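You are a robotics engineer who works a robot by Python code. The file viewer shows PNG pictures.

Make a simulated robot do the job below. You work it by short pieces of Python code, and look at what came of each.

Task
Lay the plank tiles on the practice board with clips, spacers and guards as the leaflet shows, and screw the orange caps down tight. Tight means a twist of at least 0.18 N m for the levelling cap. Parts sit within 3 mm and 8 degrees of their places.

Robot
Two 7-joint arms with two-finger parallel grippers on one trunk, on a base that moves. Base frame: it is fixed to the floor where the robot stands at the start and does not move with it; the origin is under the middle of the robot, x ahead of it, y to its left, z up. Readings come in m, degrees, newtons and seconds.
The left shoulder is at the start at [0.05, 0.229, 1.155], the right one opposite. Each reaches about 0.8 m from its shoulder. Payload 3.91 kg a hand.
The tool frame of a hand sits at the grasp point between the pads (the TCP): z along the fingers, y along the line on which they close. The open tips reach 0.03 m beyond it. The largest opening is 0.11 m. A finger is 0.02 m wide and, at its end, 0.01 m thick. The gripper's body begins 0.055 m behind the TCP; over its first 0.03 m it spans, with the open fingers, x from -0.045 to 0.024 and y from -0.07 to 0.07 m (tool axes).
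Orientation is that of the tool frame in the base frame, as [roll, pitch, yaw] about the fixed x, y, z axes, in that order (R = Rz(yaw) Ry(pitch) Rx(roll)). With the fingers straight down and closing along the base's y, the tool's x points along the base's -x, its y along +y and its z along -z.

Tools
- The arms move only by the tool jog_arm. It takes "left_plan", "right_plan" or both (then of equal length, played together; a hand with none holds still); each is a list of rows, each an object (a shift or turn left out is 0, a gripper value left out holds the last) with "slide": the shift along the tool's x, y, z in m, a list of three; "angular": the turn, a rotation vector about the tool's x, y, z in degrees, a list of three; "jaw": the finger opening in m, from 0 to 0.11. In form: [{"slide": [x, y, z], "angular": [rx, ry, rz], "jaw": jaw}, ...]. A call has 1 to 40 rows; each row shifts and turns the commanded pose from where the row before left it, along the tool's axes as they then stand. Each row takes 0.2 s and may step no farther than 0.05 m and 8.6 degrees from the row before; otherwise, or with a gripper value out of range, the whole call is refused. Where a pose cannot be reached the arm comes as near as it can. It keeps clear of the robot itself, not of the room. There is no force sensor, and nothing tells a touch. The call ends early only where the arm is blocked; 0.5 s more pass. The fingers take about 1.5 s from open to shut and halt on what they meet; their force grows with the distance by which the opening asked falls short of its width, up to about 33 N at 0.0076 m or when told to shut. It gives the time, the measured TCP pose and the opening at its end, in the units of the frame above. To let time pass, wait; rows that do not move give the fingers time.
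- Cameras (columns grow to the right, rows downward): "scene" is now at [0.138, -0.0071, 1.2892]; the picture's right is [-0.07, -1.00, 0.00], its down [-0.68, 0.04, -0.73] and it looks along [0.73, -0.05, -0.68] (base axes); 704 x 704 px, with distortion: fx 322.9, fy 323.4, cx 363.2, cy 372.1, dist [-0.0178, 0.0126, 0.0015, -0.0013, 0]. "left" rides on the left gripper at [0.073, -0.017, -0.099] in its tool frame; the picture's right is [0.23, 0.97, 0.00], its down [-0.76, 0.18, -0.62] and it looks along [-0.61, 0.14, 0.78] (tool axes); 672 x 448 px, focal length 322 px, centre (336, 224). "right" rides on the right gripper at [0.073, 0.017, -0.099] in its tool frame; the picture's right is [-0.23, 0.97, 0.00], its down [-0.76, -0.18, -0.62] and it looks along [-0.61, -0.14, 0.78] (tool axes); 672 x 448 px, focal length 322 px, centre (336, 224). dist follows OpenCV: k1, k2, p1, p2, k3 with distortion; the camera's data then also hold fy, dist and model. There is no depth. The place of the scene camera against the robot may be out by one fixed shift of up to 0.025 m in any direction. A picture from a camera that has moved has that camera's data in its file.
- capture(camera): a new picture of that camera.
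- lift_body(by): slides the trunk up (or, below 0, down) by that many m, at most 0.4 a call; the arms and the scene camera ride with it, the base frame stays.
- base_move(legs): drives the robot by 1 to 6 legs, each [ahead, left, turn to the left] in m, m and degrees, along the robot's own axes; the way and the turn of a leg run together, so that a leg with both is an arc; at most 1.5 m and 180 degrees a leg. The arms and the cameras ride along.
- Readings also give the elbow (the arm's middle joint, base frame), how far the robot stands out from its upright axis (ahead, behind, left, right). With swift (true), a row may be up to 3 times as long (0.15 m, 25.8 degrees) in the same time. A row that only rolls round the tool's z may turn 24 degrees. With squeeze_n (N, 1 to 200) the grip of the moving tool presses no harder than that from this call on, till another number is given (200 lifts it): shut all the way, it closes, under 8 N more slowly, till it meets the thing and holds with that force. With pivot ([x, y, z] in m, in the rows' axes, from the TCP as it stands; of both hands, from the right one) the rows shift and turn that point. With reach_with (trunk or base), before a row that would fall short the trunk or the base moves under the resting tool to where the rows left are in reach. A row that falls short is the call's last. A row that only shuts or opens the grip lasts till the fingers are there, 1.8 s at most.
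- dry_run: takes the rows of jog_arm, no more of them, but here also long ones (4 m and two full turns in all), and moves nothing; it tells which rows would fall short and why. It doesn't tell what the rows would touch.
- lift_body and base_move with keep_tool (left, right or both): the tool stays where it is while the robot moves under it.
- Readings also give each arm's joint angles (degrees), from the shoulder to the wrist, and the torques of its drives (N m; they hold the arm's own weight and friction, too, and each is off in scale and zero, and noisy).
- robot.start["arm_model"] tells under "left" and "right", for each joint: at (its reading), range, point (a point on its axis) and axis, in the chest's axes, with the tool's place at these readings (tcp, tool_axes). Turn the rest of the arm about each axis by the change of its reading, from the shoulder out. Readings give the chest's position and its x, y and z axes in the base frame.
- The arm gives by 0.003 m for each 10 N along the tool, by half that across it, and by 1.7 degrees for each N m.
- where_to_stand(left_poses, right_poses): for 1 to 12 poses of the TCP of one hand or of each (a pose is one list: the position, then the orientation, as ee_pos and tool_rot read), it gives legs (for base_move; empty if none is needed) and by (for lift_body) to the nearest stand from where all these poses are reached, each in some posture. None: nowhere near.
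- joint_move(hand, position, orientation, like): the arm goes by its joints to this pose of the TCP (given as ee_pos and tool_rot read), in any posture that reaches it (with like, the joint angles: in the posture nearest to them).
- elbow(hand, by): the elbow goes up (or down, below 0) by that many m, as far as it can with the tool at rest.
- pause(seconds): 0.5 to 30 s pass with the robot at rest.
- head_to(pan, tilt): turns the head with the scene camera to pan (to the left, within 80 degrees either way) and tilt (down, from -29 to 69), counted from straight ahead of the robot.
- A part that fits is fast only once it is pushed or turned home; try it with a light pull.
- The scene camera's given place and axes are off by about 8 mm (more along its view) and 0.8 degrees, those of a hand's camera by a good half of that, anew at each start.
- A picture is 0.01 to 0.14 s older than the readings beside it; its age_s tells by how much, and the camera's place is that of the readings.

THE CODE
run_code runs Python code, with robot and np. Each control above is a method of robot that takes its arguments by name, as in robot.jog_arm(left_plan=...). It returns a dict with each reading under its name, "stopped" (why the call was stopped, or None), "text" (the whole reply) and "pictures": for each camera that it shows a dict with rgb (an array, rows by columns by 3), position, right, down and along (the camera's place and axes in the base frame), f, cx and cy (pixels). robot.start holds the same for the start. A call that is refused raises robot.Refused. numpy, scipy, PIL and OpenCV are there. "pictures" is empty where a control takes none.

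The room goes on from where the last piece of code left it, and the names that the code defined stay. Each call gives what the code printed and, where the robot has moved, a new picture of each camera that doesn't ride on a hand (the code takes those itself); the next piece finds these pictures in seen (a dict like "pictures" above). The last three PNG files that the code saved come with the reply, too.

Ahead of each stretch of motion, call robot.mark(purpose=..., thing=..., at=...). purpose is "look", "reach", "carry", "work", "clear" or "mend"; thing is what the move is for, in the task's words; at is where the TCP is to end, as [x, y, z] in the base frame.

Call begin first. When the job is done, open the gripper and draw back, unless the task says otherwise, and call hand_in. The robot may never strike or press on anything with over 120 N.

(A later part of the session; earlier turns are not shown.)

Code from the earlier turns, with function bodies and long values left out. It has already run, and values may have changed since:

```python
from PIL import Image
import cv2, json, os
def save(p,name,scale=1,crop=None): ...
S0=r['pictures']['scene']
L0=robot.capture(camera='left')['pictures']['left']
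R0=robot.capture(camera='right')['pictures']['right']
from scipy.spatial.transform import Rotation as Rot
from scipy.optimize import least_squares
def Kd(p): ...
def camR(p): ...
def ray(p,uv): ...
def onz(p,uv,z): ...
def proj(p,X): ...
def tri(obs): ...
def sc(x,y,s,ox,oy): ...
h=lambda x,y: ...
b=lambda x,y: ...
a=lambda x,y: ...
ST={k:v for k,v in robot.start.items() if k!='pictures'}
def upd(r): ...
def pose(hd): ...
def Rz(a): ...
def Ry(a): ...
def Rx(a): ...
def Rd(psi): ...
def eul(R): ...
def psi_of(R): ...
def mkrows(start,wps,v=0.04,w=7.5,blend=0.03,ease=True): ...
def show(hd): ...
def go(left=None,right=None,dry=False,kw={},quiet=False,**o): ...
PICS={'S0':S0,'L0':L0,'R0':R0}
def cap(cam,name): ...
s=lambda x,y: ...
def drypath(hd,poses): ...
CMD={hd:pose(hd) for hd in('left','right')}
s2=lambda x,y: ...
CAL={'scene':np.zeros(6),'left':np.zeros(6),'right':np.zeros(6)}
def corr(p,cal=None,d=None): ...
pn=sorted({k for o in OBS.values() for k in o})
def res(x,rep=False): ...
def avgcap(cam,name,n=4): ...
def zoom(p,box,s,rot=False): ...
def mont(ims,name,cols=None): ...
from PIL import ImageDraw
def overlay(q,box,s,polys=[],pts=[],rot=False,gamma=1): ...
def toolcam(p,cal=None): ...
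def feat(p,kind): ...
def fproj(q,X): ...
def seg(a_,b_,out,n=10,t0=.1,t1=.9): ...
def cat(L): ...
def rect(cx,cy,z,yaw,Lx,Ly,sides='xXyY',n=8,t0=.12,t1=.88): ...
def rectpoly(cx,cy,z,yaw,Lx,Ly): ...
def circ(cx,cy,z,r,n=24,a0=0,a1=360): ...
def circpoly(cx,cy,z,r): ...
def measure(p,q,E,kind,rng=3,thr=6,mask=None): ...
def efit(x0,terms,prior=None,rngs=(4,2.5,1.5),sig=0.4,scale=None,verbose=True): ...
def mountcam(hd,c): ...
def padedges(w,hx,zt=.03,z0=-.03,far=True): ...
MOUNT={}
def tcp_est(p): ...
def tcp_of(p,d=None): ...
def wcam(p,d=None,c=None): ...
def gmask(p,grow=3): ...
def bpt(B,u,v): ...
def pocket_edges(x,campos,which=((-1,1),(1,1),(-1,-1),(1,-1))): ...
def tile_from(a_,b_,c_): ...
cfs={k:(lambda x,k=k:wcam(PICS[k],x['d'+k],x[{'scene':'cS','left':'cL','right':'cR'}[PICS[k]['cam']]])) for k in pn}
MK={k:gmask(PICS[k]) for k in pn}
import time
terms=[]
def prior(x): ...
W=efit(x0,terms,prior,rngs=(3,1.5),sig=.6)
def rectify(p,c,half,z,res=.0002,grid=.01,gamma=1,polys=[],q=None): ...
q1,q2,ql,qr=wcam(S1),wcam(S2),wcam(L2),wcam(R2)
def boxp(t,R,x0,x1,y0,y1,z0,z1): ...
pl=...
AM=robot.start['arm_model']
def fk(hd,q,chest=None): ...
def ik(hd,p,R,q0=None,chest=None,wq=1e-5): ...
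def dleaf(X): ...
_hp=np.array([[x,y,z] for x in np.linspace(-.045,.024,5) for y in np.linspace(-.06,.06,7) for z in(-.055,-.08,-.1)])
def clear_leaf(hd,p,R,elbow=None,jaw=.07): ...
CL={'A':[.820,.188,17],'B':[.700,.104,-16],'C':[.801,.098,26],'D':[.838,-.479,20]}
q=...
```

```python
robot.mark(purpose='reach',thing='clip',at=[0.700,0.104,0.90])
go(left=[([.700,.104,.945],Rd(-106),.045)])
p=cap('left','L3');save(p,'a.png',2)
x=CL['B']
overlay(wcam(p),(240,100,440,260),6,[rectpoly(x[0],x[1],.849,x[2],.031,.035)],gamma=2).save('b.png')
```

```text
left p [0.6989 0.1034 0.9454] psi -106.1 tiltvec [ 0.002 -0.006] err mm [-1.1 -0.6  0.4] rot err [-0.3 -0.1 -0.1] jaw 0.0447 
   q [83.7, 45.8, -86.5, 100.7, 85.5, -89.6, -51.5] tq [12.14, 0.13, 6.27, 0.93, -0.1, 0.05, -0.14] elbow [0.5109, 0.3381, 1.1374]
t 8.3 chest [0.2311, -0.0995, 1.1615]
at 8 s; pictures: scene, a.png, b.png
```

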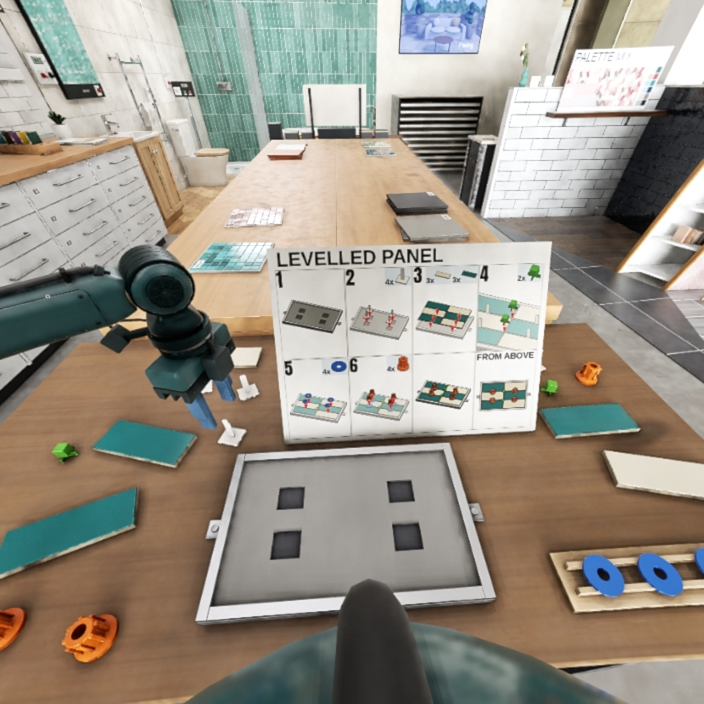

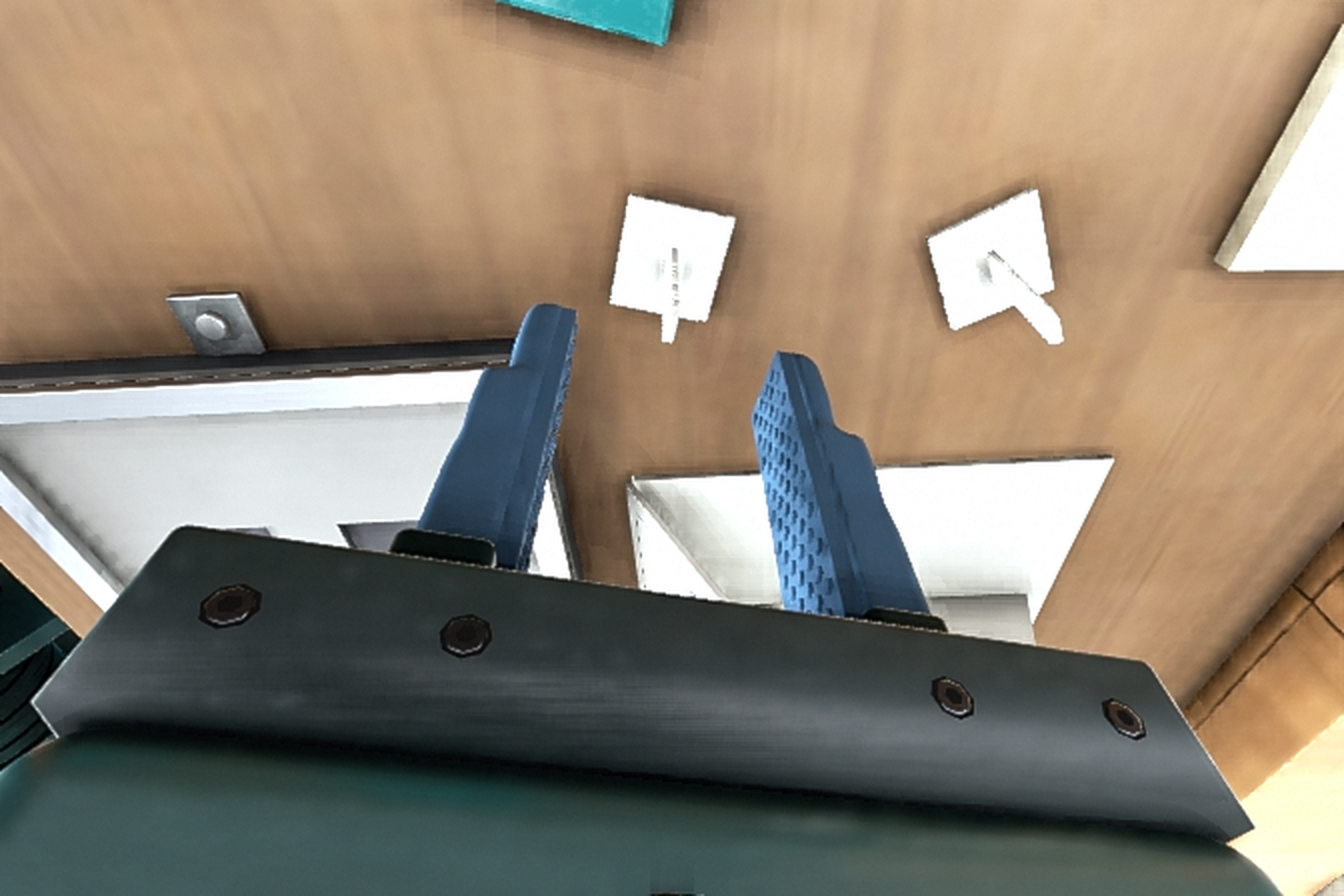

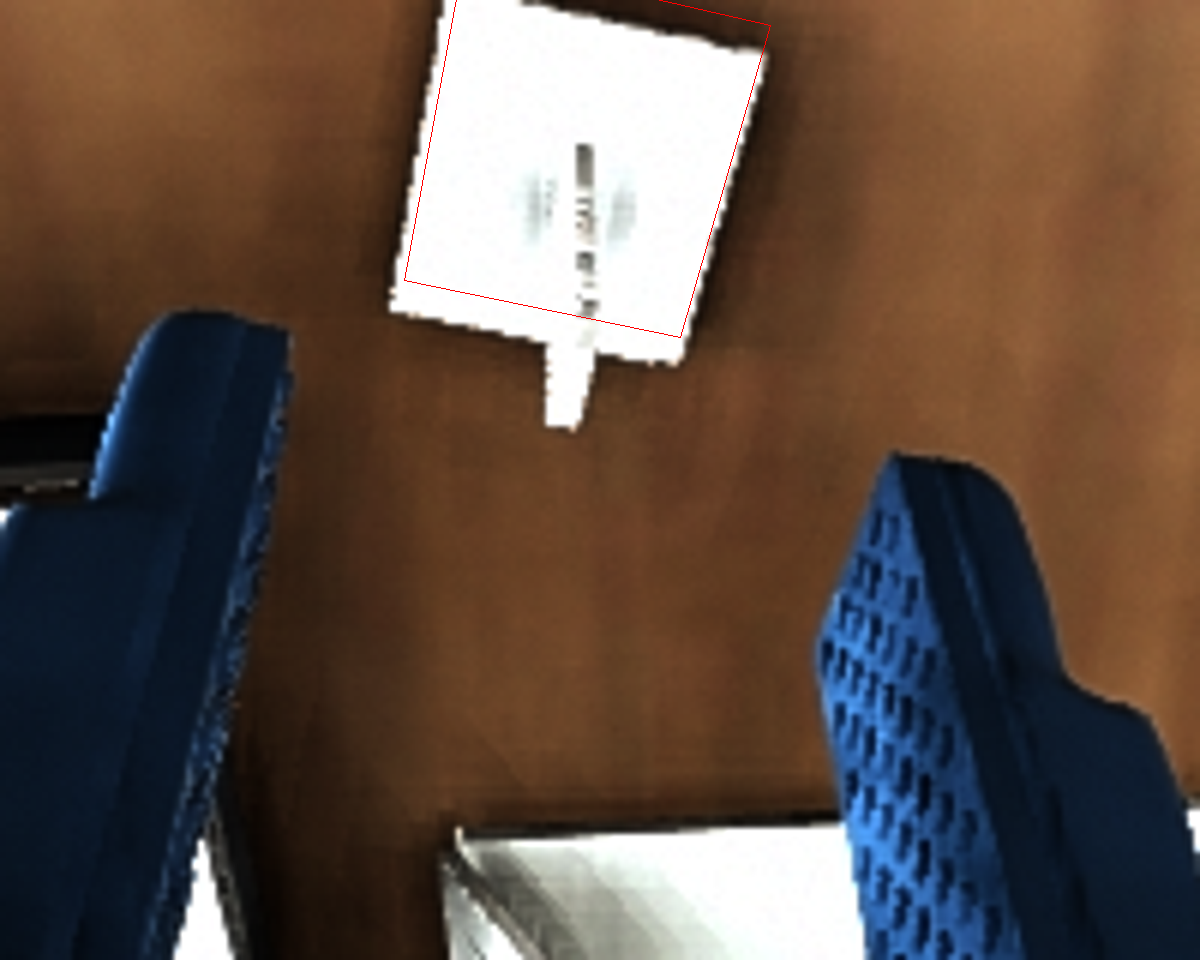

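```python
old=L3
ps=[dict(cap('left','tmp')) for i in range(4)]
for p in [old]+ps: print(p['rgb'].mean((0,1)).round(1),p['position'],p['along'],p['age_s'])
print(fk('left',ST['left_joint angles'])[0],fk('left',ST['left_joint angles'])[1][:,2],tcp_est(old)[0],tcp_est(old)[1][:,2])
L3=PICS['L3']=ps[-1]
def model_polys(x=None):
    x=x or W
    return [rectpoly(*x['B'][:2],x['zr'],x['B'][2],*x[d]) for d in('outer','inner')]+[rectpoly(*bpt(x['B'],i*x['pitch'][0]/2,j*x['pitch'][1]/2),x['zb'],x['B'][2],*x['pk']) for i in(1,-1) for j in(1,-1)]
overlay(wcam(L3),(0,0,672,330),2,model_polys()+[rectpoly(*W['tF'][:2],W['zt'],W['tF'][2],*W['tdim'])]+[rectpoly(*CL[k][:2],.849,CL[k][2],.031,.035) for k in'BC']).save('a.png')
Image.fromarray(np.clip(128+4*(old['rgb'].astype(int)-L3['rgb']),0,255).astype(np.uint8)).save('b.png')
```

```text
[141.5 130.4 114.8] [0.7026 0.1798 1.0441] [-0.0309 -0.6262 -0.7791] 0.053
[153.9 141.6 124.8] [0.7026 0.1798 1.0441] [-0.0309 -0.6262 -0.7791] 0.053
[146.6 135.  118.9] [0.7026 0.1798 1.0441] [-0.0309 -0.6262 -0.7791] 0.053
[145.3 133.8 117.8] [0.7026 0.1798 1.0441] [-0.0309 -0.6262 -0.7791] 0.053
[142.2 130.9 115.3] [0.7026 0.1798 1.0441] [-0.0309 -0.6262 -0.7791] 0.053
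[0.6994 0.1051 0.9449] [ 0.0022 -0.0031 -1.    ] [0.6989 0.1039 0.9455] [ 0.002  -0.0055 -1.    ]
at 8 s; pictures: a.png, b.png
```

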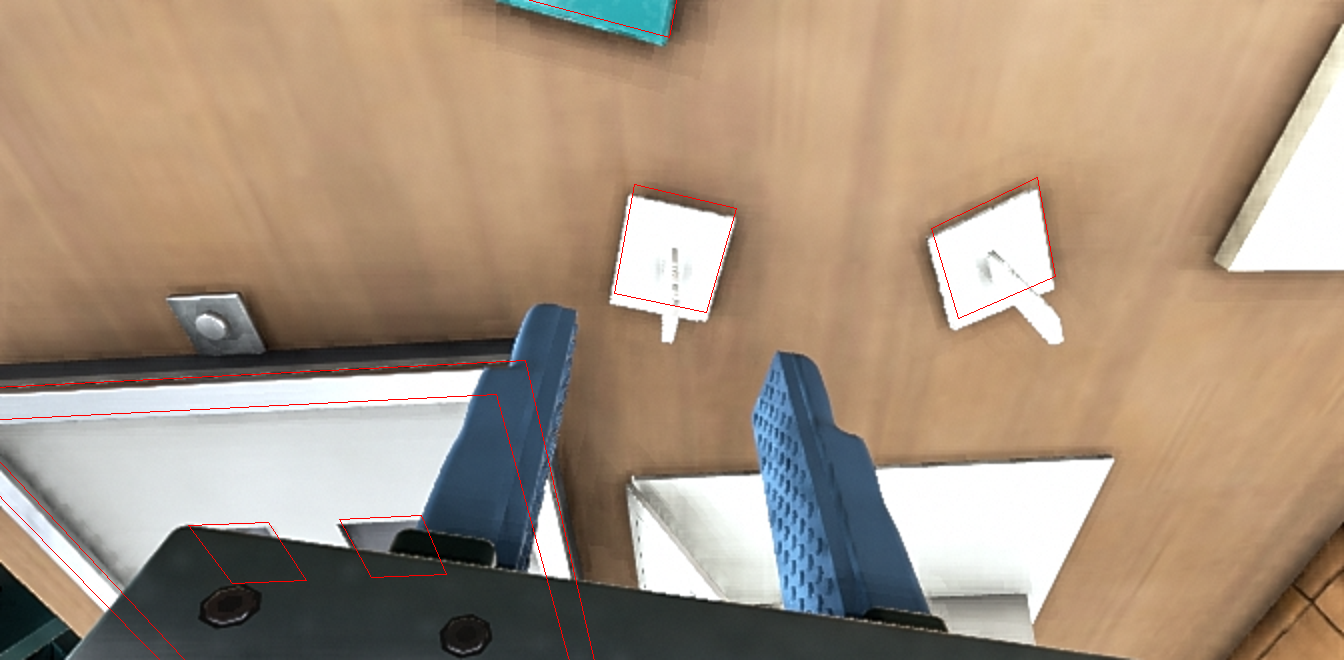

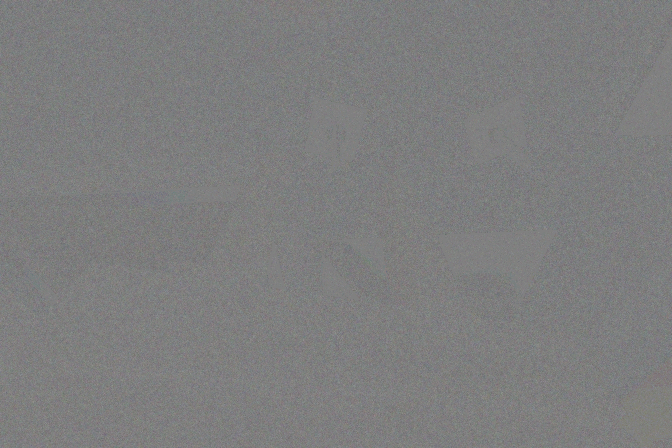

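```python
class Rec(dict):
    def __init__(s,d): dict.__init__(s,d);s.used=set()
    def __getitem__(s,k): s.used.add(k);return dict.__getitem__(s,k)
def efit(x0,terms,prior=None,rngs=(4,2.5,1.5),sig=0.4,verbose=True,its=4,fixed={}):
    keys=list(x0);sz=[np.size(x0[k]) for k in keys];ix=np.r_[0,np.cumsum(sz)]
    def un(v):
        d=dict(fixed);d.update({k:(v[ix[i]:ix[i+1]] if np.ndim(x0[k]) else v[ix[i]]) for i,k in enumerate(keys)});return d
    v=np.concatenate([np.ravel(x0[k]) for k in keys]).astype(float);N=len(v);eps=1e-6
    def dep(f):
        r=Rec(un(v));f(r);return [j for i,k in enumerate(keys) if k in r.used for j in range(ix[i],ix[i+1])]
    deps=[(dep(t[1]),dep(t[2])) for t in terms]
    for rng in rngs:
        x=un(v);M=[measure(t[0],t[1](x),t[2](x),t[3],rng,mask=t[4] if len(t)>4 else None) for t in terms]
        for it in range(its):
            x=un(v);xs=[un(v+eps*np.eye(1,N,j)[0]) for j in range(N)];H=np.zeros((N,N));g=np.zeros(N);o=[];cc={}
            def cam(f,j):
                if (id(f),j) not in cc: cc[id(f),j]=f(x if j<0 else xs[j])
                return cc[id(f),j]
            for t,(m,n,ok),(dc,de) in zip(terms,M,deps):
                if not ok.any(): o.append(np.zeros(0));continue
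                P=t[2](x)[0][ok];q=cam(t[1],-1);m_,n_=m[ok],n[ok];e=((fproj(q,P)-m_)*n_).sum(1);o.append(e)
                js=sorted(set(dc)|set(de))
                if not js: continue
                J=np.array([(((fproj(cam(t[1],j) if j in dc else q,t[2](xs[j])[0][ok] if j in de else P)-m_)*n_).sum(1)-e)/eps for j in js]).T
                sg=t[6] if len(t)>6 else sig
                sr=max(sg,.25*rng if it<2 else 0);w=1/(1+(e/sr)**2/2)/sg**2;H[np.ix_(js,js)]+=J.T@(J*w[:,None]);g[js]+=J.T@(w*e)
            if prior:
                e=prior(x);J=np.array([(prior(xs[j])-e)/eps for j in range(N)]).T;H+=J.T@J;g+=J.T@e
            H+=1e-6*np.eye(N);v=v-np.linalg.solve(H,g)
    x=un(v);C=np.linalg.inv(H);efit.sd=un(np.sqrt(np.diag(C)));efit.C=C;efit.M=[m[ok] for m,n,ok in M];efit.res=o
    if verbose: print('fit',' '.join('%s:%d/%.2f'%(t[5] if len(t)>5 else i,len(e),np.sqrt(np.median(e*e))*1.48) for i,(t,e) in enumerate(zip(terms,o)) if len(e)))
    return x
def cap(cam,name):
    p=robot.capture(camera=cam)['pictures'][cam];p['cam']=cam
    if cam!='scene':
        p['tcp']=pose(cam);p['jaw']=ST[cam+'_gripper_width'];p['cmd']=CMD[cam];p['fk']=fk(cam,ST[cam+'_joint angles'])[:2];p['q']=ST[cam+'_joint angles'];p['tq']=ST[cam+'_joint torques']
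    PICS[name]=p;globals()[name]=p;return p
cap('left','L3')
GT={k:[t for t in terms if t[5].startswith(k)] for k in pn}
GX=dict(W);GX.update(cA=np.array(CL['A'],float),cB=np.array(CL['B'],float),cC=np.array(CL['C'],float),cD=np.array(CL['D'],float),plate=np.array([.031,.035]),zp=.8495,hx=.0095,ztip=.03)
def addpic(k,d=None):
    p=PICS[k];cfs[k]=lambda x,k=k:wcam(PICS[k],x['d'+k],x[{'scene':'cS','left':'cL','right':'cR'}[PICS[k]['cam']]]);MK[k]=gmask(p);GT[k]=[];GX['d'+k]=np.zeros(6) if d is None else d
    return p,cfs[k],MK[k]
def board_terms(p,cf,mk,k,pk=True,which=((-1,1),(1,1),(-1,-1),(1,-1))):
    cp=np.array(p['position'])
    T=[(p,cf,lambda x:rect(*x['B'][:2],x['zr'],x['B'][2],*x['outer'],n=16,t0=.04,t1=.96),'B',mk,k+'out'),(p,cf,lambda x:rect(*x['B'][:2],x['zr'],x['B'][2],*x['inner'],n=16,t0=.04,t1=.96),'dark',mk,k+'in')]
    if pk: T.append((p,cf,lambda x:pocket_edges(x,cp,which),'dark',mk,k+'pk'))
    return T
def plate_term(p,cf,mk,k,cs): return (p,cf,lambda x:cat([rect(*x[c][:2],x['zp'],x[c][2],*x['plate'],n=6) for c in cs]),'B',mk,k+'pl')
p,cf,mk=addpic('L3',np.array([0,.002,0,0,0,0]))
GT['L3']=board_terms(p,cf,mk,'L3')+[(p,cf,lambda x:rect(*x['tF'][:2],x['zt'],x['tF'][2],*x['tdim'],n=30,t0=.02,t1=.98),'teal',mk,'L3t'),plate_term(p,cf,mk,'L3',('cB','cC'))]
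for k,cs in(('L2',('cA','cB','cC')),('S2',('cA','cB','cC')),('R2',('cD',))): GT[k].append(plate_term(PICS[k],cfs[k],MK[k],k,cs))
mcf={hd:(lambda x,hd=hd:mountcam(hd,x['cL' if hd=='left' else 'cR'])) for hd in('left','right')}
GT['fing']=[(L1,mcf['left'],lambda x:padedges(.11,x['hx'],x['ztip']),'dark',None,'fL'),(R1,mcf['right'],lambda x:padedges(.11,x['hx'],x['ztip']),'dark',None,'fR')]
def gprior(x): return np.concatenate([x['cS']/np.array([.015]*3+[.012]*3),x['cL']/np.array([.004]*3+[.008]*3),x['cR']/np.array([.004]*3+[.008]*3),[(x['pd']-.002)/.002,(x['ztip']-.03)/.0003]]+[x[k]/np.array([.0008]*3+[.0012]*3) for k in GX if k[0]=='d'])
def gfit(rngs=(3,1.5),show_=True):
    global W
    t0=time.time();W=efit(GX,[t for k in GT for t in GT[k]],gprior,rngs=rngs,sig=.5,its=3,verbose=show_);GX.update(W)
    MOUNT['left']=W['cL'];MOUNT['right']=W['cR'];CAL['scene']=W['cS']
    for k in W:
        if k[0]=='d': PICS[k[1:]]['dd']=W[k]
    if show_:
        for k,v in W.items(): print(k,np.array(v)*(1e3 if k[0]=='d' or k in('cL','cR','cS') else 1),'+-',np.round(efit.sd[k]*1e3,2) if k[0] not in 'd' else '')
    print(time.time()-t0)
gfit()
```

```text
fit L0pk:59/0.11 L0out:40/0.33 L0in:41/0.33 L0t:36/0.17 L1pk:39/0.10 L1out:14/0.34 L1in:15/0.24 L1t:56/0.13 L2out:9/0.21 L2in:9/0.10 L2t:53/0.14 L2pl:57/0.26 R0pk:26/0.12 R0out:17/0.15 R0in:16/0.13 R0g:30/0.52 R1pk:40/0.10 R1out:10/0.20 R1in:11/0.24 R1g:63/0.22 R2t:26/0.13 R2pl:23/0.22 S0pk:80/0.11 S0out:41/0.11 S0in:44/0.07 S1pk:80/0.11 S1out:48/0.17 S1in:48/0.10 S1t:96/0.13 S1g:59/0.60 S2pk:80/0.17 S2out:44/0.22 S2in:44/0.12 S2t:88/0.14 S2g:35/0.44 S2pl:68/0.17 L3out:14/0.49 L3in:16/0.29 L3pk:4/0.23 L3t:21/0.14 L3pl:46/0.33 fL:72/0.21 fR:72/0.09
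B [ 0.5488 -0.0854 -0.0285] +- [ 0.42  0.36 56.96]
zb 0.8638135633081112 +- 0.63
zr 0.868502325028095 +- 0.61
pitch [0.0607 0.1529] +- [0.14 0.2 ]
pk [0.0323 0.0356] +- [0.23 0.16]
pd 0.0004230232283469511 +- 0.28
outer [0.2052 0.3283] +- [0.27 0.35]
inner [0.1812 0.3044] +- [0.25 0.33]
tF [  0.6949   0.2411 -16.0897] +- [  0.55   0.48 133.84]
tN [ 0.5608  0.2785 20.0858] +- [  0.48   0.47 151.05]
tR [ 0.6926 -0.5093  2.0053] +- [  0.67   0.67 214.05]
tdim [0.0575 0.1497] +- [0.15 0.22]
zt 0.8560834998076384 +- 0.63
cS [-8.9229  3.0962 -3.8807 -3.9621 -1.6346  2.6286] +- [0.77 0.88 0.68 1.32 1.14 0.99]
cL [ 3.8786 -0.6996  0.178  -3.7372  3.0998  6.682 ] +- [0.12 0.16 0.34 1.13 1.03 0.78]
cR [-1.5237  1.1922 -2.0921  5.4412  7.5892  4.3394] +- [0.16 0.19 0.36 1.46 1.24 0.89]
zg 0.8658123484770754 +- 0.73
rg 0.021419414382063583 +- 0.07
g1 [ 0.4604 -0.3837] +- [0.52 0.51]
g2 [ 0.4581 -0.4505] +- [0.56 0.57]
g3 [ 0.4604 -0.5233] +- [0.62 0.67]
g4 [ 0.4597 -0.5913] +- [0.67 0.8 ]
dL0 [ 0.2348 -0.6871  0.7813 -1.0446 -0.5296  0.0687] +- 
dL1 [ 0.1605 -0.2788  0.125   0.3258  0.0571 -0.566 ] +- 
dL2 [-0.4007 -0.5399 -0.6659 -0.4848  0.2098 -0.1199] +- 
dR0 [ 0.117   0.5003  0.3597  0.4977  0.0264 -0.3704] +- 
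dR1 [-0.1167  0.2018  0.0241 -0.098   0.0117  0.2495] +- 
dR2 [-0.2837 -0.2795 -0.0199 -0.258   0.222   0.0184] +- 
dS0 [-0.0598 -0.0765 -0.0164 -0.0317 -0.3251 -0.232 ] +- 
dS1 [-0.1065 -0.3153  0.144   0.1594 -0.1495  0.2271] +- 
dS2 [ 0.1525  0.4185 -0.1265 -0.0963  0.5119 -0.0009] +- 
cA [ 0.8188  0.1871 17.212 ] +- [  0.72   0.53 918.51]
cB [  0.6995   0.1029 -15.7051] +- [  0.52   0.43 376.1 ]
cC [ 0.8001  0.0965 24.9356] +- [  0.62   0.47 425.31]
cD [ 0.8361 -0.4794 19.9463] +- [   0.97    0.82 1155.01]
plate [0.0327 0.0356] +- [0.13 0.13]
zp 0.8508755186148834 +- 0.65
hx 0.009530053567782193 +- 0.03
ztip 0.030010491121822643 +- 0.3
dL3 [ 0.3026  1.0565 -0.6052  0.2487 -0.14    0.6644] +- 
4.011337995529175
at 8 s; pictures: none, as the robot has not moved
```

```python
def sync(hd,p,rot=False):
    t,R=tcp_of(p);c=CMD[hd];print('sync',hd,((t-c[0])*1e3).round(2),np.degrees(Rot.from_matrix(R@c[1].T).as_rotvec()).round(2));CMD[hd]=(t.copy(),R.copy() if rot else c[1])
def grip(hd,w,sq=None,n=1):
    kw={} if sq is None else {'squeeze_n':sq}
    r=upd(robot.jog_arm(**{hd+'_plan':[{'jaw':w}]*n},**kw))
    if r['stopped']: print('STOPPED',r['stopped'])
    print(hd,'jaw',ST[hd+'_gripper_width'],'t',ST['time_s']);return r
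sync('left',L3)
c=W['cB']
go(left=[([c[0],c[1],.898],Rd(c[2]-90),.018)],v=.025)
cap('left','L4a')
grip('left',0)
show('left');p=cap('left','L4');mont([zoom(L4a,(240,100,440,300),4),zoom(L4,(240,100,440,300),4)],'a.png')
```

```text
sync left [-0.79  0.96 -0.15] [-0.3  -0.12 -0.05]
left p [0.7007 0.1007 0.8975] psi -105.6 tiltvec [-0.001 -0.003] err mm [ 1.2 -2.2 -0.5] rot err [-0.2  0.1  0.1] jaw 0.0175 
   q [78.8, 44.7, -88.3, 99.0, 81.2, -85.0, -51.2] tq [11.42, 0.91, 6.46, 1.5, -0.17, 0.04, -0.09] elbow [0.5117, 0.332, 1.119]
t 9.4 chest [0.2312, -0.0997, 1.1615]
left jaw 0.0018 t 9.9
left p [0.7007 0.1007 0.8975] psi -105.6 tiltvec [-0.001 -0.003] err mm [ 1.2 -2.2 -0.5] rot err [-0.2  0.1  0.1] jaw 0.0018 
   q [78.8, 44.7, -88.3, 99.0, 81.2, -85.0, -51.2] tq [11.86, 0.95, 6.38, 1.42, -0.15, 0.1, -0.11] elbow [0.5117, 0.332, 1.119]
at 10 s; pictures: scene, a.png
```

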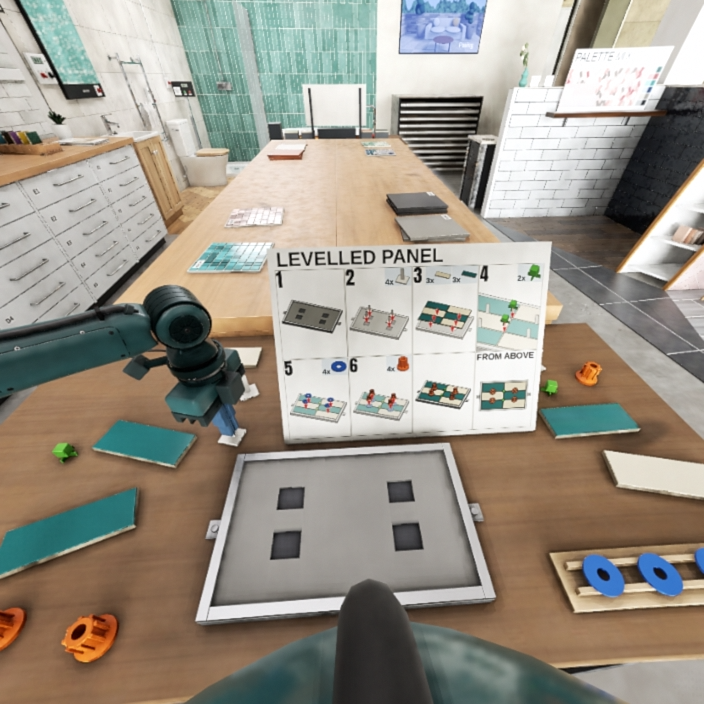

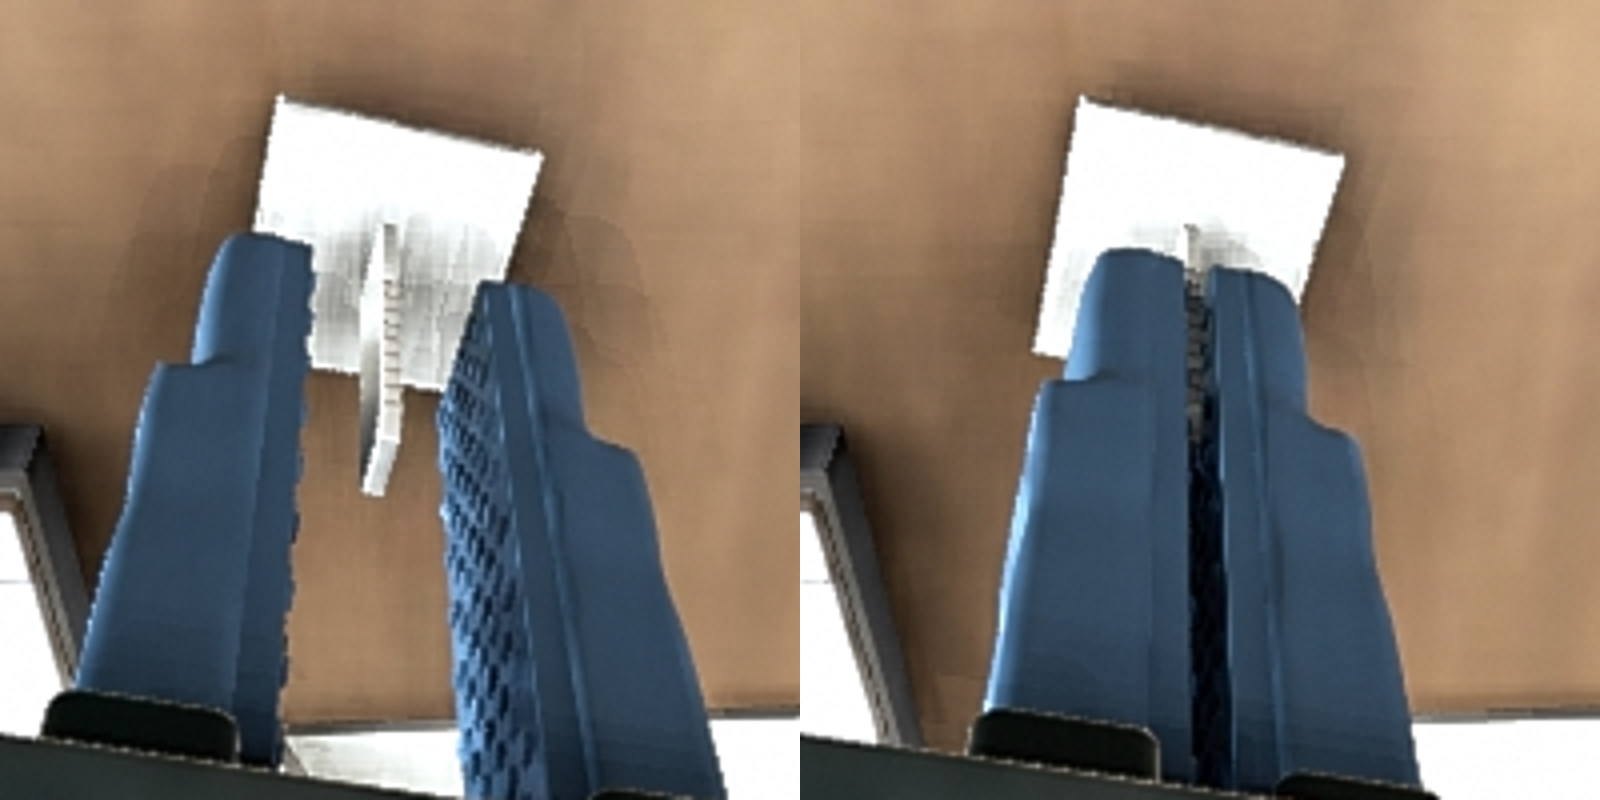

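```python
def chk(hd,wps,**o):
    rows,ps=mkrows(CMD[hd],wps,**o);q=None;m=[]
    for p_,R_ in ps[::2]+ps[-1:]:
        q,e=ik(hd,p_,R_,q);m.append(np.r_[clear_leaf(hd,p_,R_,fk(hd,q)[2][3]).min(),e])
    m=np.array(m);print(hd,len(rows),'rows; leaflet clearance %.3f, ik err %.4f'%(m[:,0].min(),m[:,1].max()),'q end',q.round(0));return m[:,0].min()
def pocket(i,j): return bpt(W['B'],i*W['pitch'][0]/2,j*W['pitch'][1]/2)
p,cf,mk=addpic('L4a');GT['L4a']=[plate_term(p,cf,mk,'L4a',('cB','cC'))]+board_terms(p,cf,mk,'L4a',False);gfit(show_=False);print(W['zp'],W['dL4a'],W['cB'],tcp_of(L4a)[0],CMD['left'][0])
pk=pocket(1,-1);c=CMD['left'][0]
wp=[([c[0],c[1],.95],None,None,.03),([.61,.04,.96],Rd(-95),None),([pk[0],pk[1],.95],Rd(-90),None),([pk[0],pk[1],.924],None,None,.02)]
if chk('left',wp)>.012:
    robot.mark(purpose='carry',thing='clip',at=[pk[0],pk[1],.911])
    go(left=wp)
    p=cap('left','L5');overlay(wcam(p),(0,0,672,330),2,model_polys()).save('a.png');zoom(p,(260,90,420,230),7).save('b.png')
```

```text
4.288682222366333
0.8508721027204842 [-0.0001  0.0012  0.0004 -0.0001  0.0005  0.0011] [  0.6995   0.1025 -15.7024] [0.6996 0.102  0.8974] [0.6995 0.1029 0.898 ]
left 12 rows; leaflet clearance 0.030, ik err 0.0000 q end [ 81.   5. -90. 101.  81. -91.   5.]
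left p [ 0.5785 -0.163   0.9236] psi -89.9 tiltvec [ 0.002 -0.002] err mm [-0.5 -0.9 -0.4] rot err [-0.1 -0.1  0.1] jaw 0.0013 
   q [81.5, 5.2, -90.5, 100.8, 81.4, -90.2, 5.4] tq [11.09, -0.03, 6.46, 1.94, -0.14, 0.18, -0.15] elbow [0.5887, 0.136, 1.1179]
t 12.8 chest [0.2312, -0.0996, 1.1614]
at 13 s; pictures: scene, a.png, b.png
```

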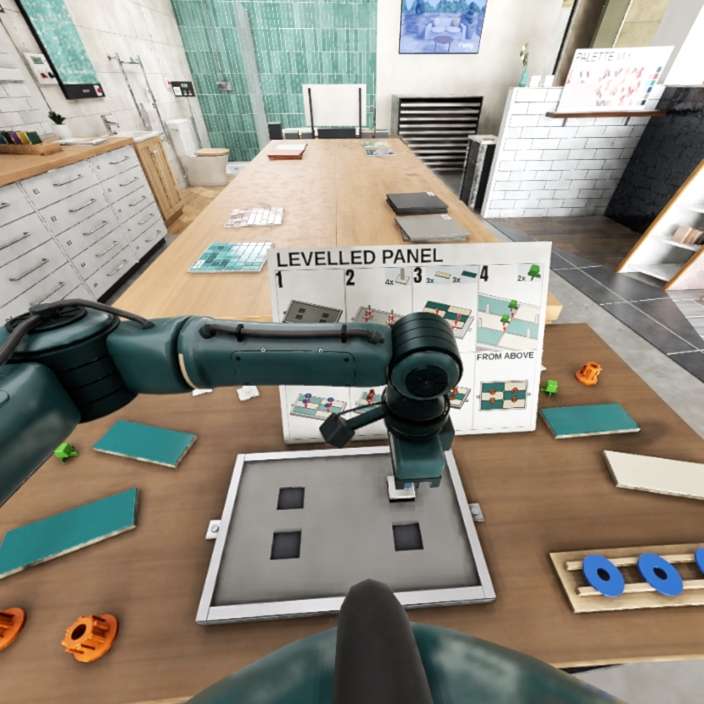

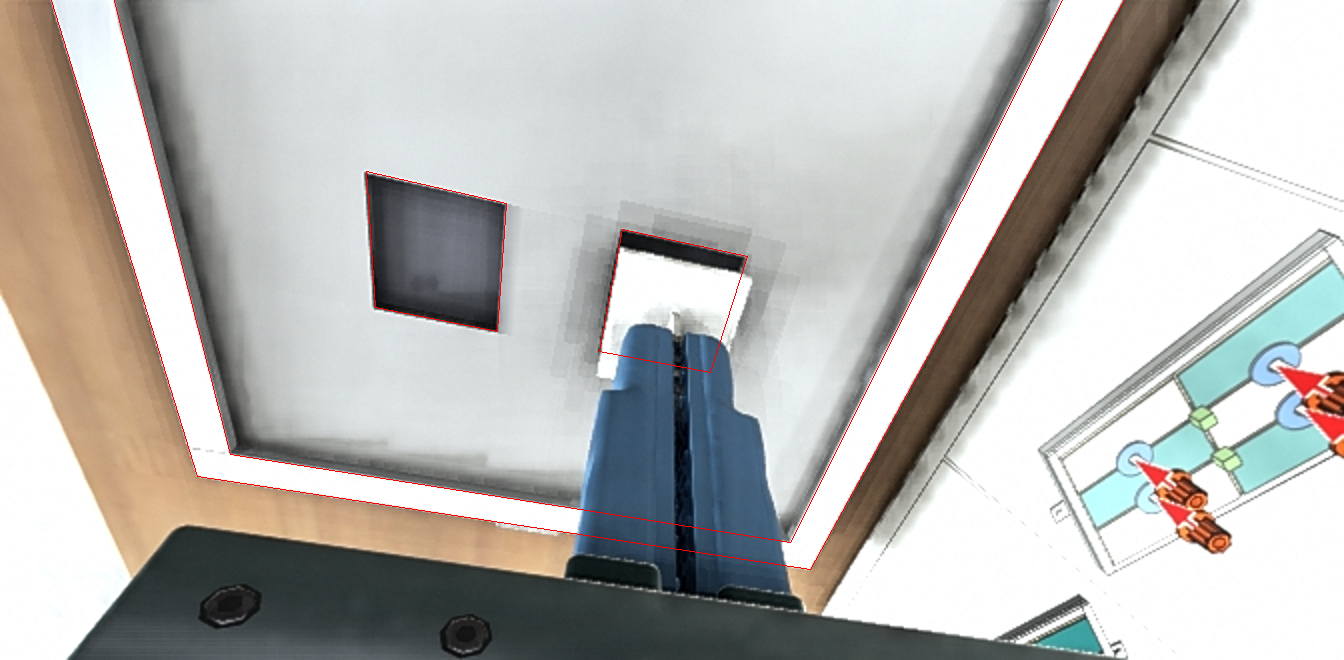

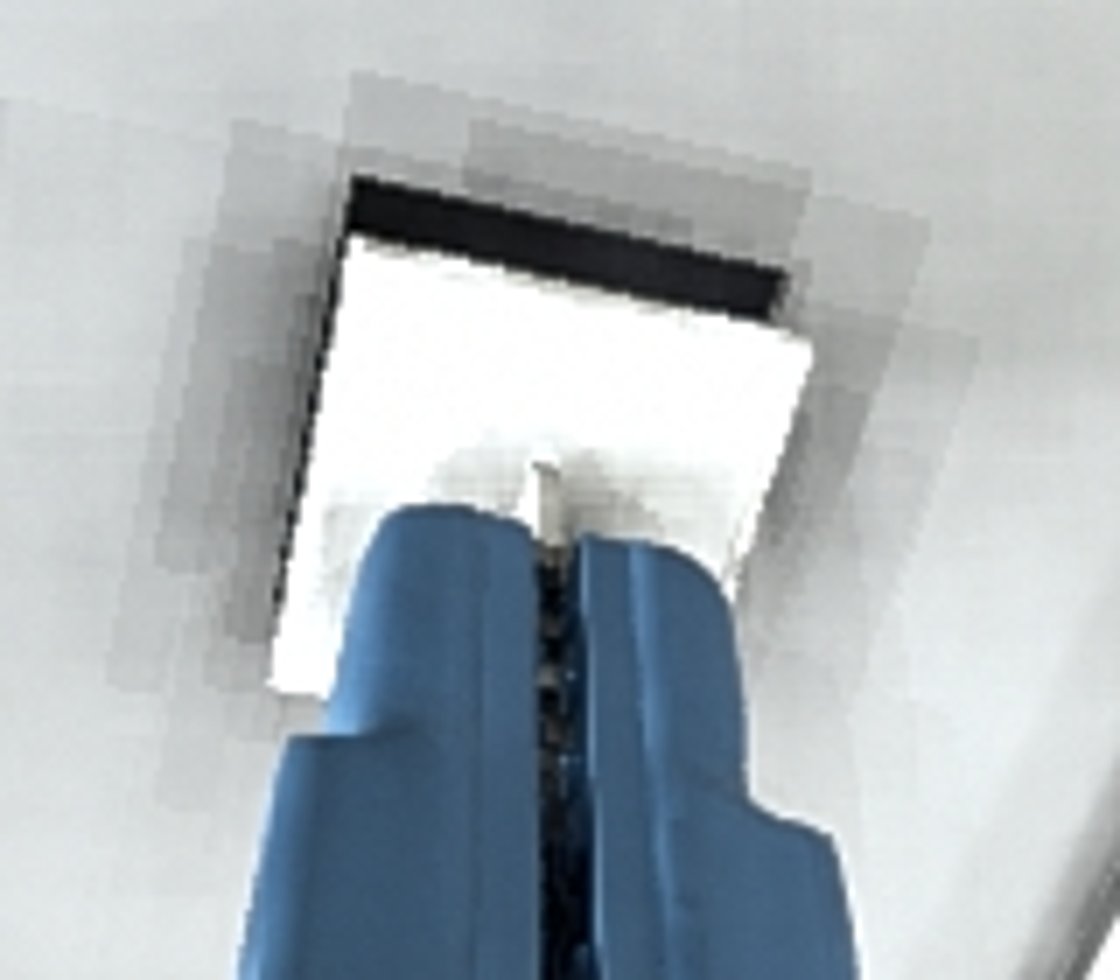

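```python
def polymask(q,polys,grow=2):
    m=np.zeros((448,672) if 'dist' not in q else (704,704),np.uint8)
    for P in polys: cv2.fillConvexPoly(m,cv2.convexHull(fproj(q,P).round().astype(np.int32)),1)
    return cv2.dilate(m,np.ones((2*grow+1,2*grow+1),np.uint8))>0
ZP=tcp_of(L4a)[0][2]-W['zp'];print('plate top below TCP',ZP)
def inhand_plate(p,zp,dims=None):
    hd=p['cam'];q=mountcam(hd,MOUNT[hd]);q['rgb']=p['rgb'];mk=gmask(p,2)
    x=efit({'c':np.array([0,0,0.]),'dim':np.array([.0352,.0325]) if dims is None else dims},[(p,lambda x:q,lambda x:rect(x['c'][0],x['c'][1],zp,x['c'][2],*x['dim'],n=24,t0=.05,t1=.95),'gray',mk)],lambda x:np.r_[x['c']/[.003,.002,3],(x['dim']-([.0352,.0325] if dims is None else dims))/(.001 if dims is None else .0001)],rngs=(4,2,1.5))
    print('in hand',x['c']*[1e3,1e3,1],x['dim']*1e3);return x,q
ims=[]
for p in(L4a,L4,L5):
    x,q=inhand_plate(p,ZP);ims.append(overlay(q,(285,110,395,210),6,[rectpoly(*x['c'][:2],ZP,x['c'][2],*x['dim'])],[efit.M[0]]))
p,cf,mk=addpic('L5');mk=mk|polymask(q,[rectpoly(*x['c'][:2],ZP,x['c'][2],*x['dim'])],3)
GT['L5']=board_terms(p,cf,mk,'L5');gfit(show_=False)
for k in('B','zb','zr','pitch','pk','pd','outer','inner','dL5','cL'): print(k,W[k])
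ims.append(overlay(wcam(L5),(165,75,275,175),6,model_polys(),gamma=.6));mont(ims,'a.png',2)
t,R=tcp_of(L5);pc=t+R@np.r_[x['c'][:2],ZP];print('plate centre',pc,'pocket',pocket(1,-1),'psi',psi_of(R),R[:,2])
```

```text
plate top below TCP 0.04652544143679749
fit 0:55/0.14
in hand [ 0.707  -0.2289  0.0291] [35.1656 32.2255]
fit 0:63/0.14
in hand [ 0.6612  0.1196 -0.153 ] [35.2262 32.2783]
fit 0:65/0.16
in hand [0.9511 0.0868 0.1047] [35.9953 32.2835]
5.14202618598938
B [ 0.5486 -0.0857 -0.0606]
zb 0.8640908711078843
zr 0.8686034475128735
pitch [0.0608 0.1528]
pk [0.0325 0.0357]
pd 0.0005205283085870987
outer [0.2051 0.3282]
inner [0.1811 0.3042]
dL5 [ 0.0004  0.0002  0.0001 -0.0005  0.0006  0.0001]
cL [ 0.004  -0.0006  0.0002 -0.0044  0.0023  0.0066]
plate centre [ 0.5793 -0.1613  0.8773] pocket [ 0.579  -0.1621] psi -89.9551165144805 [ 0.0014 -0.0016 -1.    ]
at 13 s; pictures: a.png
```

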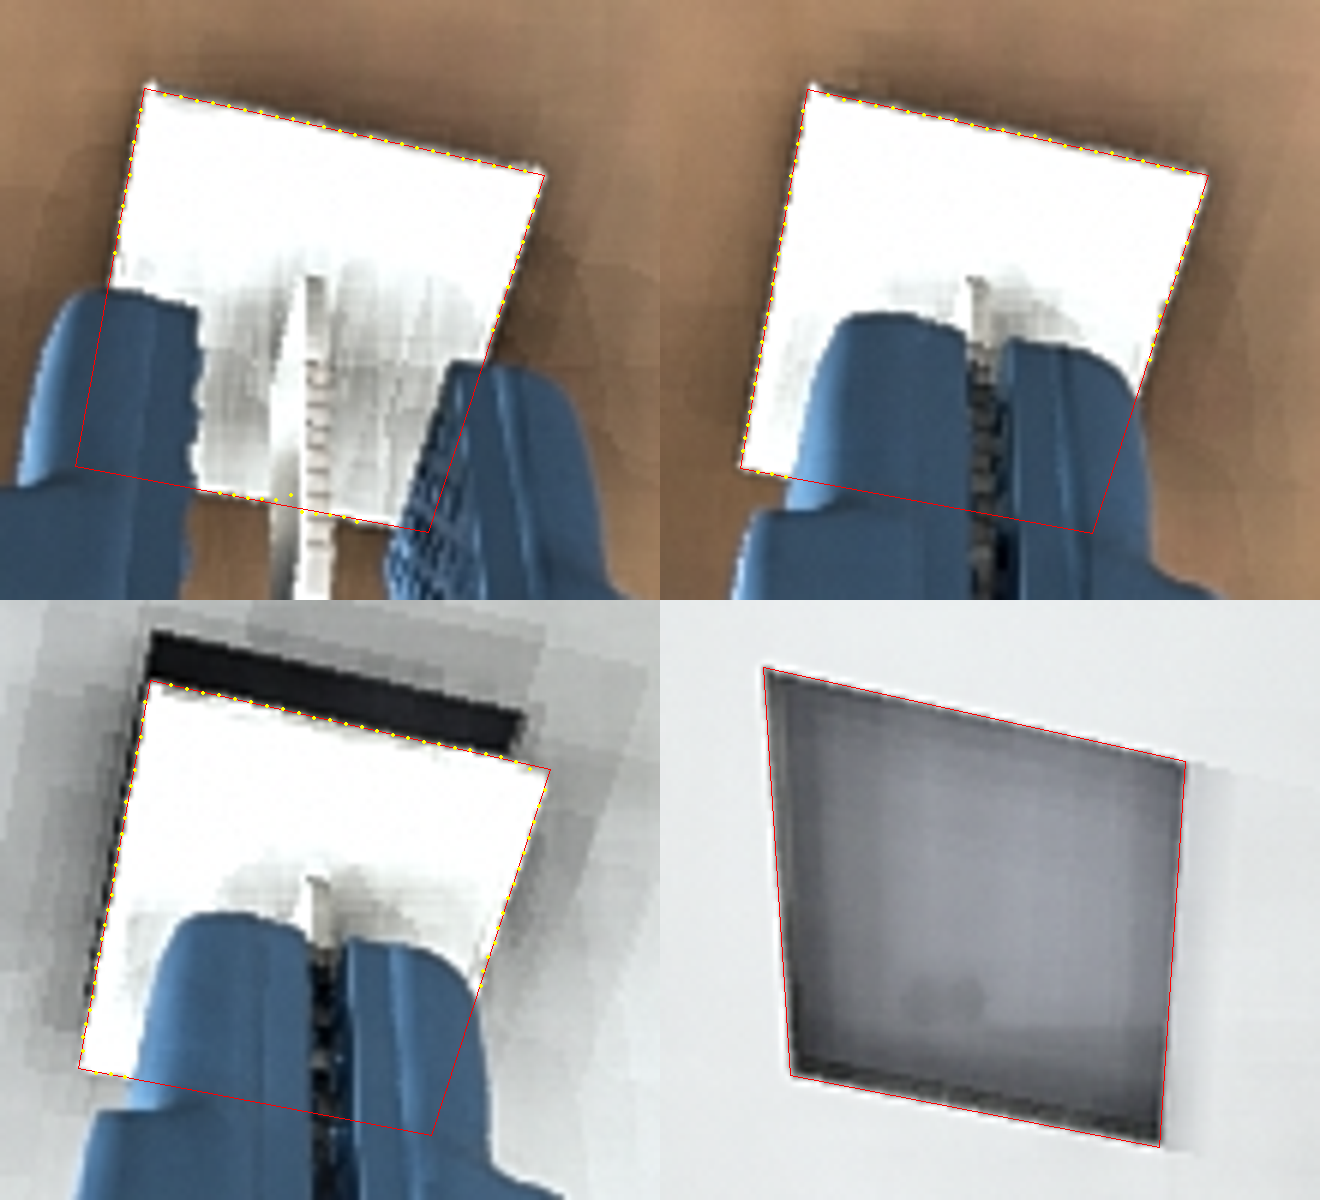

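```python
def gprior(x): return np.concatenate([x['cS']/np.array([.015]*3+[.012]*3),x['cL']/np.array([.004]*3+[.008]*3),x['cR']/np.array([.004]*3+[.008]*3),[(x['pd'])/.00005,(x['ztip']-.03)/.0003]]+[x[k]/np.array([.0008]*3+[.0012]*3) for k in GX if k[0]=='d'])
gfit(show_=False)
for k in('B','zb','zr','pitch','pk','pd','outer','inner','dL5','cL'): print(k,W[k])
def loc(p,mask=None,extra=None,which=((-1,1),(1,1),(-1,-1),(1,-1)),board=True,rngs=(5,2.5,1.5),verbose=True):
    cf=lambda x:wcam(p,x['d']);mk=gmask(p) if mask is None else gmask(p)|mask
    T=board_terms(p,cf,mk,'',len(which)>0,which) if board else []
    if extra: T+=extra(p,cf,mk)
    x=efit({'d':np.zeros(6)},T,lambda x:x['d']/np.array([.001]*3+[.0015]*3),rngs=rngs,fixed=W,verbose=verbose);p['dd']=x['d']
    if verbose: print('d',x['d']*1e3,'sd',efit.sd['d']*1e3)
    return tcp_of(p)
IH=np.array([.00055,.0001,ZP])
def plate_mask(hd,IH): return polymask(mountcam(hd,MOUNT[hd]),[np.r_[rectpoly(IH[0],IH[1],IH[2],0,.0355,.0325),rectpoly(IH[0],IH[1],IH[2]+.003,0,.0355,.0325)]],2)
t,R=tcp_of(L5);sync('left',L5);pc=t+R@IH;tg=np.r_[pocket(1,-1),W['zb']+.0045];print(pc,tg)
go(left=[(t+tg-pc,None,None)],v=.01)
p=cap('left','L6');t,R=loc(p,plate_mask('left',IH));pc=t+R@IH;print('plate-target mm',(pc-tg)*1e3,'psi',psi_of(R))
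mont([overlay(wcam(p),(280,105,400,215),6,model_polys()),zoom(p,(280,105,400,215),6)],'a.png')
```

```text
3.589843511581421
B [ 0.5486 -0.0857 -0.0614]
zb 0.8638557372012651
zr 0.8686078701789967
pitch [0.0608 0.1528]
pk [0.0322 0.0354]
pd 1.7344163410132494e-05
outer [0.2051 0.3282]
inner [0.1811 0.3042]
dL5 [ 0.0003  0.0002  0.0001 -0.0005  0.0004  0.0001]
cL [ 0.004  -0.0006  0.0002 -0.0044  0.0023  0.0066]
sync left [ 0.11 -0.11 -0.16] [-0.09 -0.09  0.05]
[ 0.5793 -0.1617  0.8773] [ 0.5789 -0.1621  0.8684]
left p [ 0.5798 -0.1635  0.9147] psi -90.0 tiltvec [-0.    -0.003] err mm [ 1.  -0.9 -0.2] rot err [-0.2  0.  -0. ] jaw 0.0013 
   q [80.6, 5.0, -91.3, 100.3, 80.5, -89.4, 5.2] tq [11.0, -0.73, 6.29, 1.61, -0.19, 0.16, -0.11] elbow [0.5871, 0.137, 1.1111]
t 13.3 chest [0.2313, -0.0997, 1.1614]
fit out:22/0.15 in:23/0.13 pk:23/0.40
d [-1.0943  0.1817  0.3062 -0.8466  1.5081 -0.1667] sd [0.1002 0.0892 0.0726 0.8965 0.9824 0.7816]
plate-target mm [-0.0503 -0.7842  0.077 ] psi -90.00195830405161
at 13 s; pictures: scene, a.png
```

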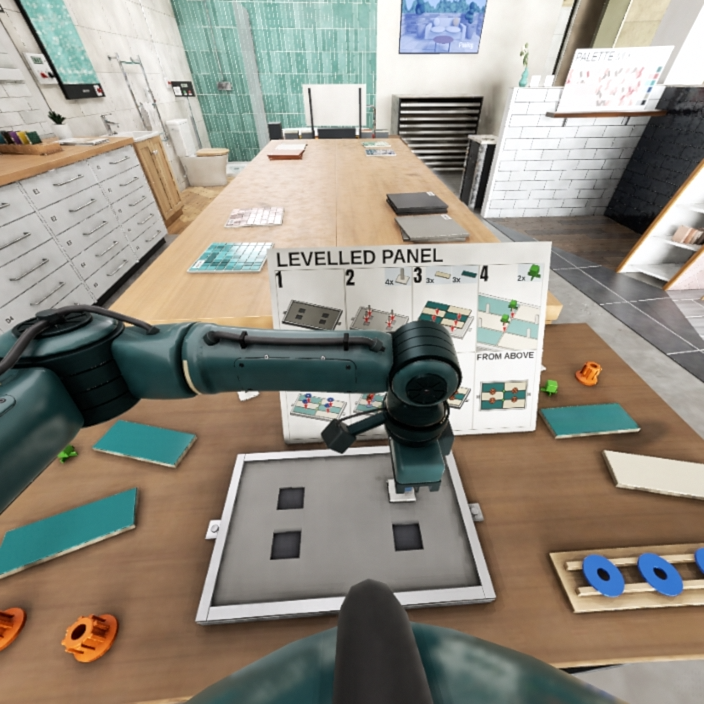

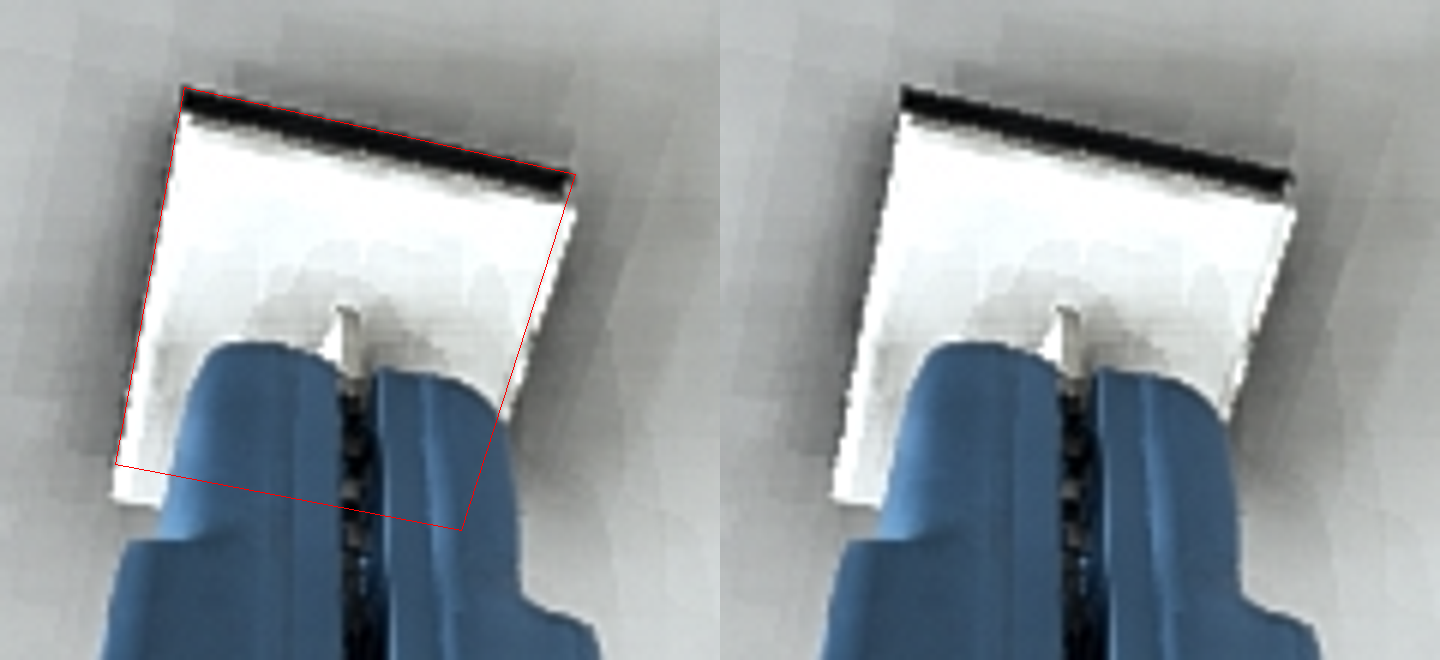

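```python
def plate_state(hd,name,IH,pk,show_=True,**o):
    p=cap(hd,name);t,R=loc(p,plate_mask(hd,IH),verbose=False,**o);pc=t+R@IH;e=pc-np.r_[pk,W['zb']]
    print(name,'plate top - pocket mm',(e*1e3).round(2),'psi %.2f'%psi_of(R),'tilt',R[:2,2].round(4),'true-cmd',((t-CMD[hd][0])*1e3).round(2),'tq',ST[hd+'_joint torques'])
    if show_: mont([overlay(wcam(p),(280,105,400,215),6,model_polys()),zoom(p,(280,105,400,215),6)],'a.png')
    return e,t,R
sync('left',L6);c=CMD['left'][0];d=tg-pc
robot.mark(purpose='work',thing='clip',at=[c[0],c[1],.910])
go(left=[(c+[d[0],d[1],-.001],None,None,.002),(c+[d[0],d[1],-.0048],None,None,.002)],quiet=True,blend=0)
e,t,R=plate_state('left','L7',IH,pocket(1,-1))
```

```text
sync left [ 0.02 -0.7   0.08] [-0.19 -0.   -0.  ]
L7 plate top - pocket mm [-0.01  0.44  0.74] psi -90.02 tilt [ 0.0007 -0.0034] true-cmd [-0.03  0.45  0.96] tq [10.99, 0.02, 6.3, 1.58, -0.18, 0.12, -0.14]
at 14 s; pictures: scene, a.png
```

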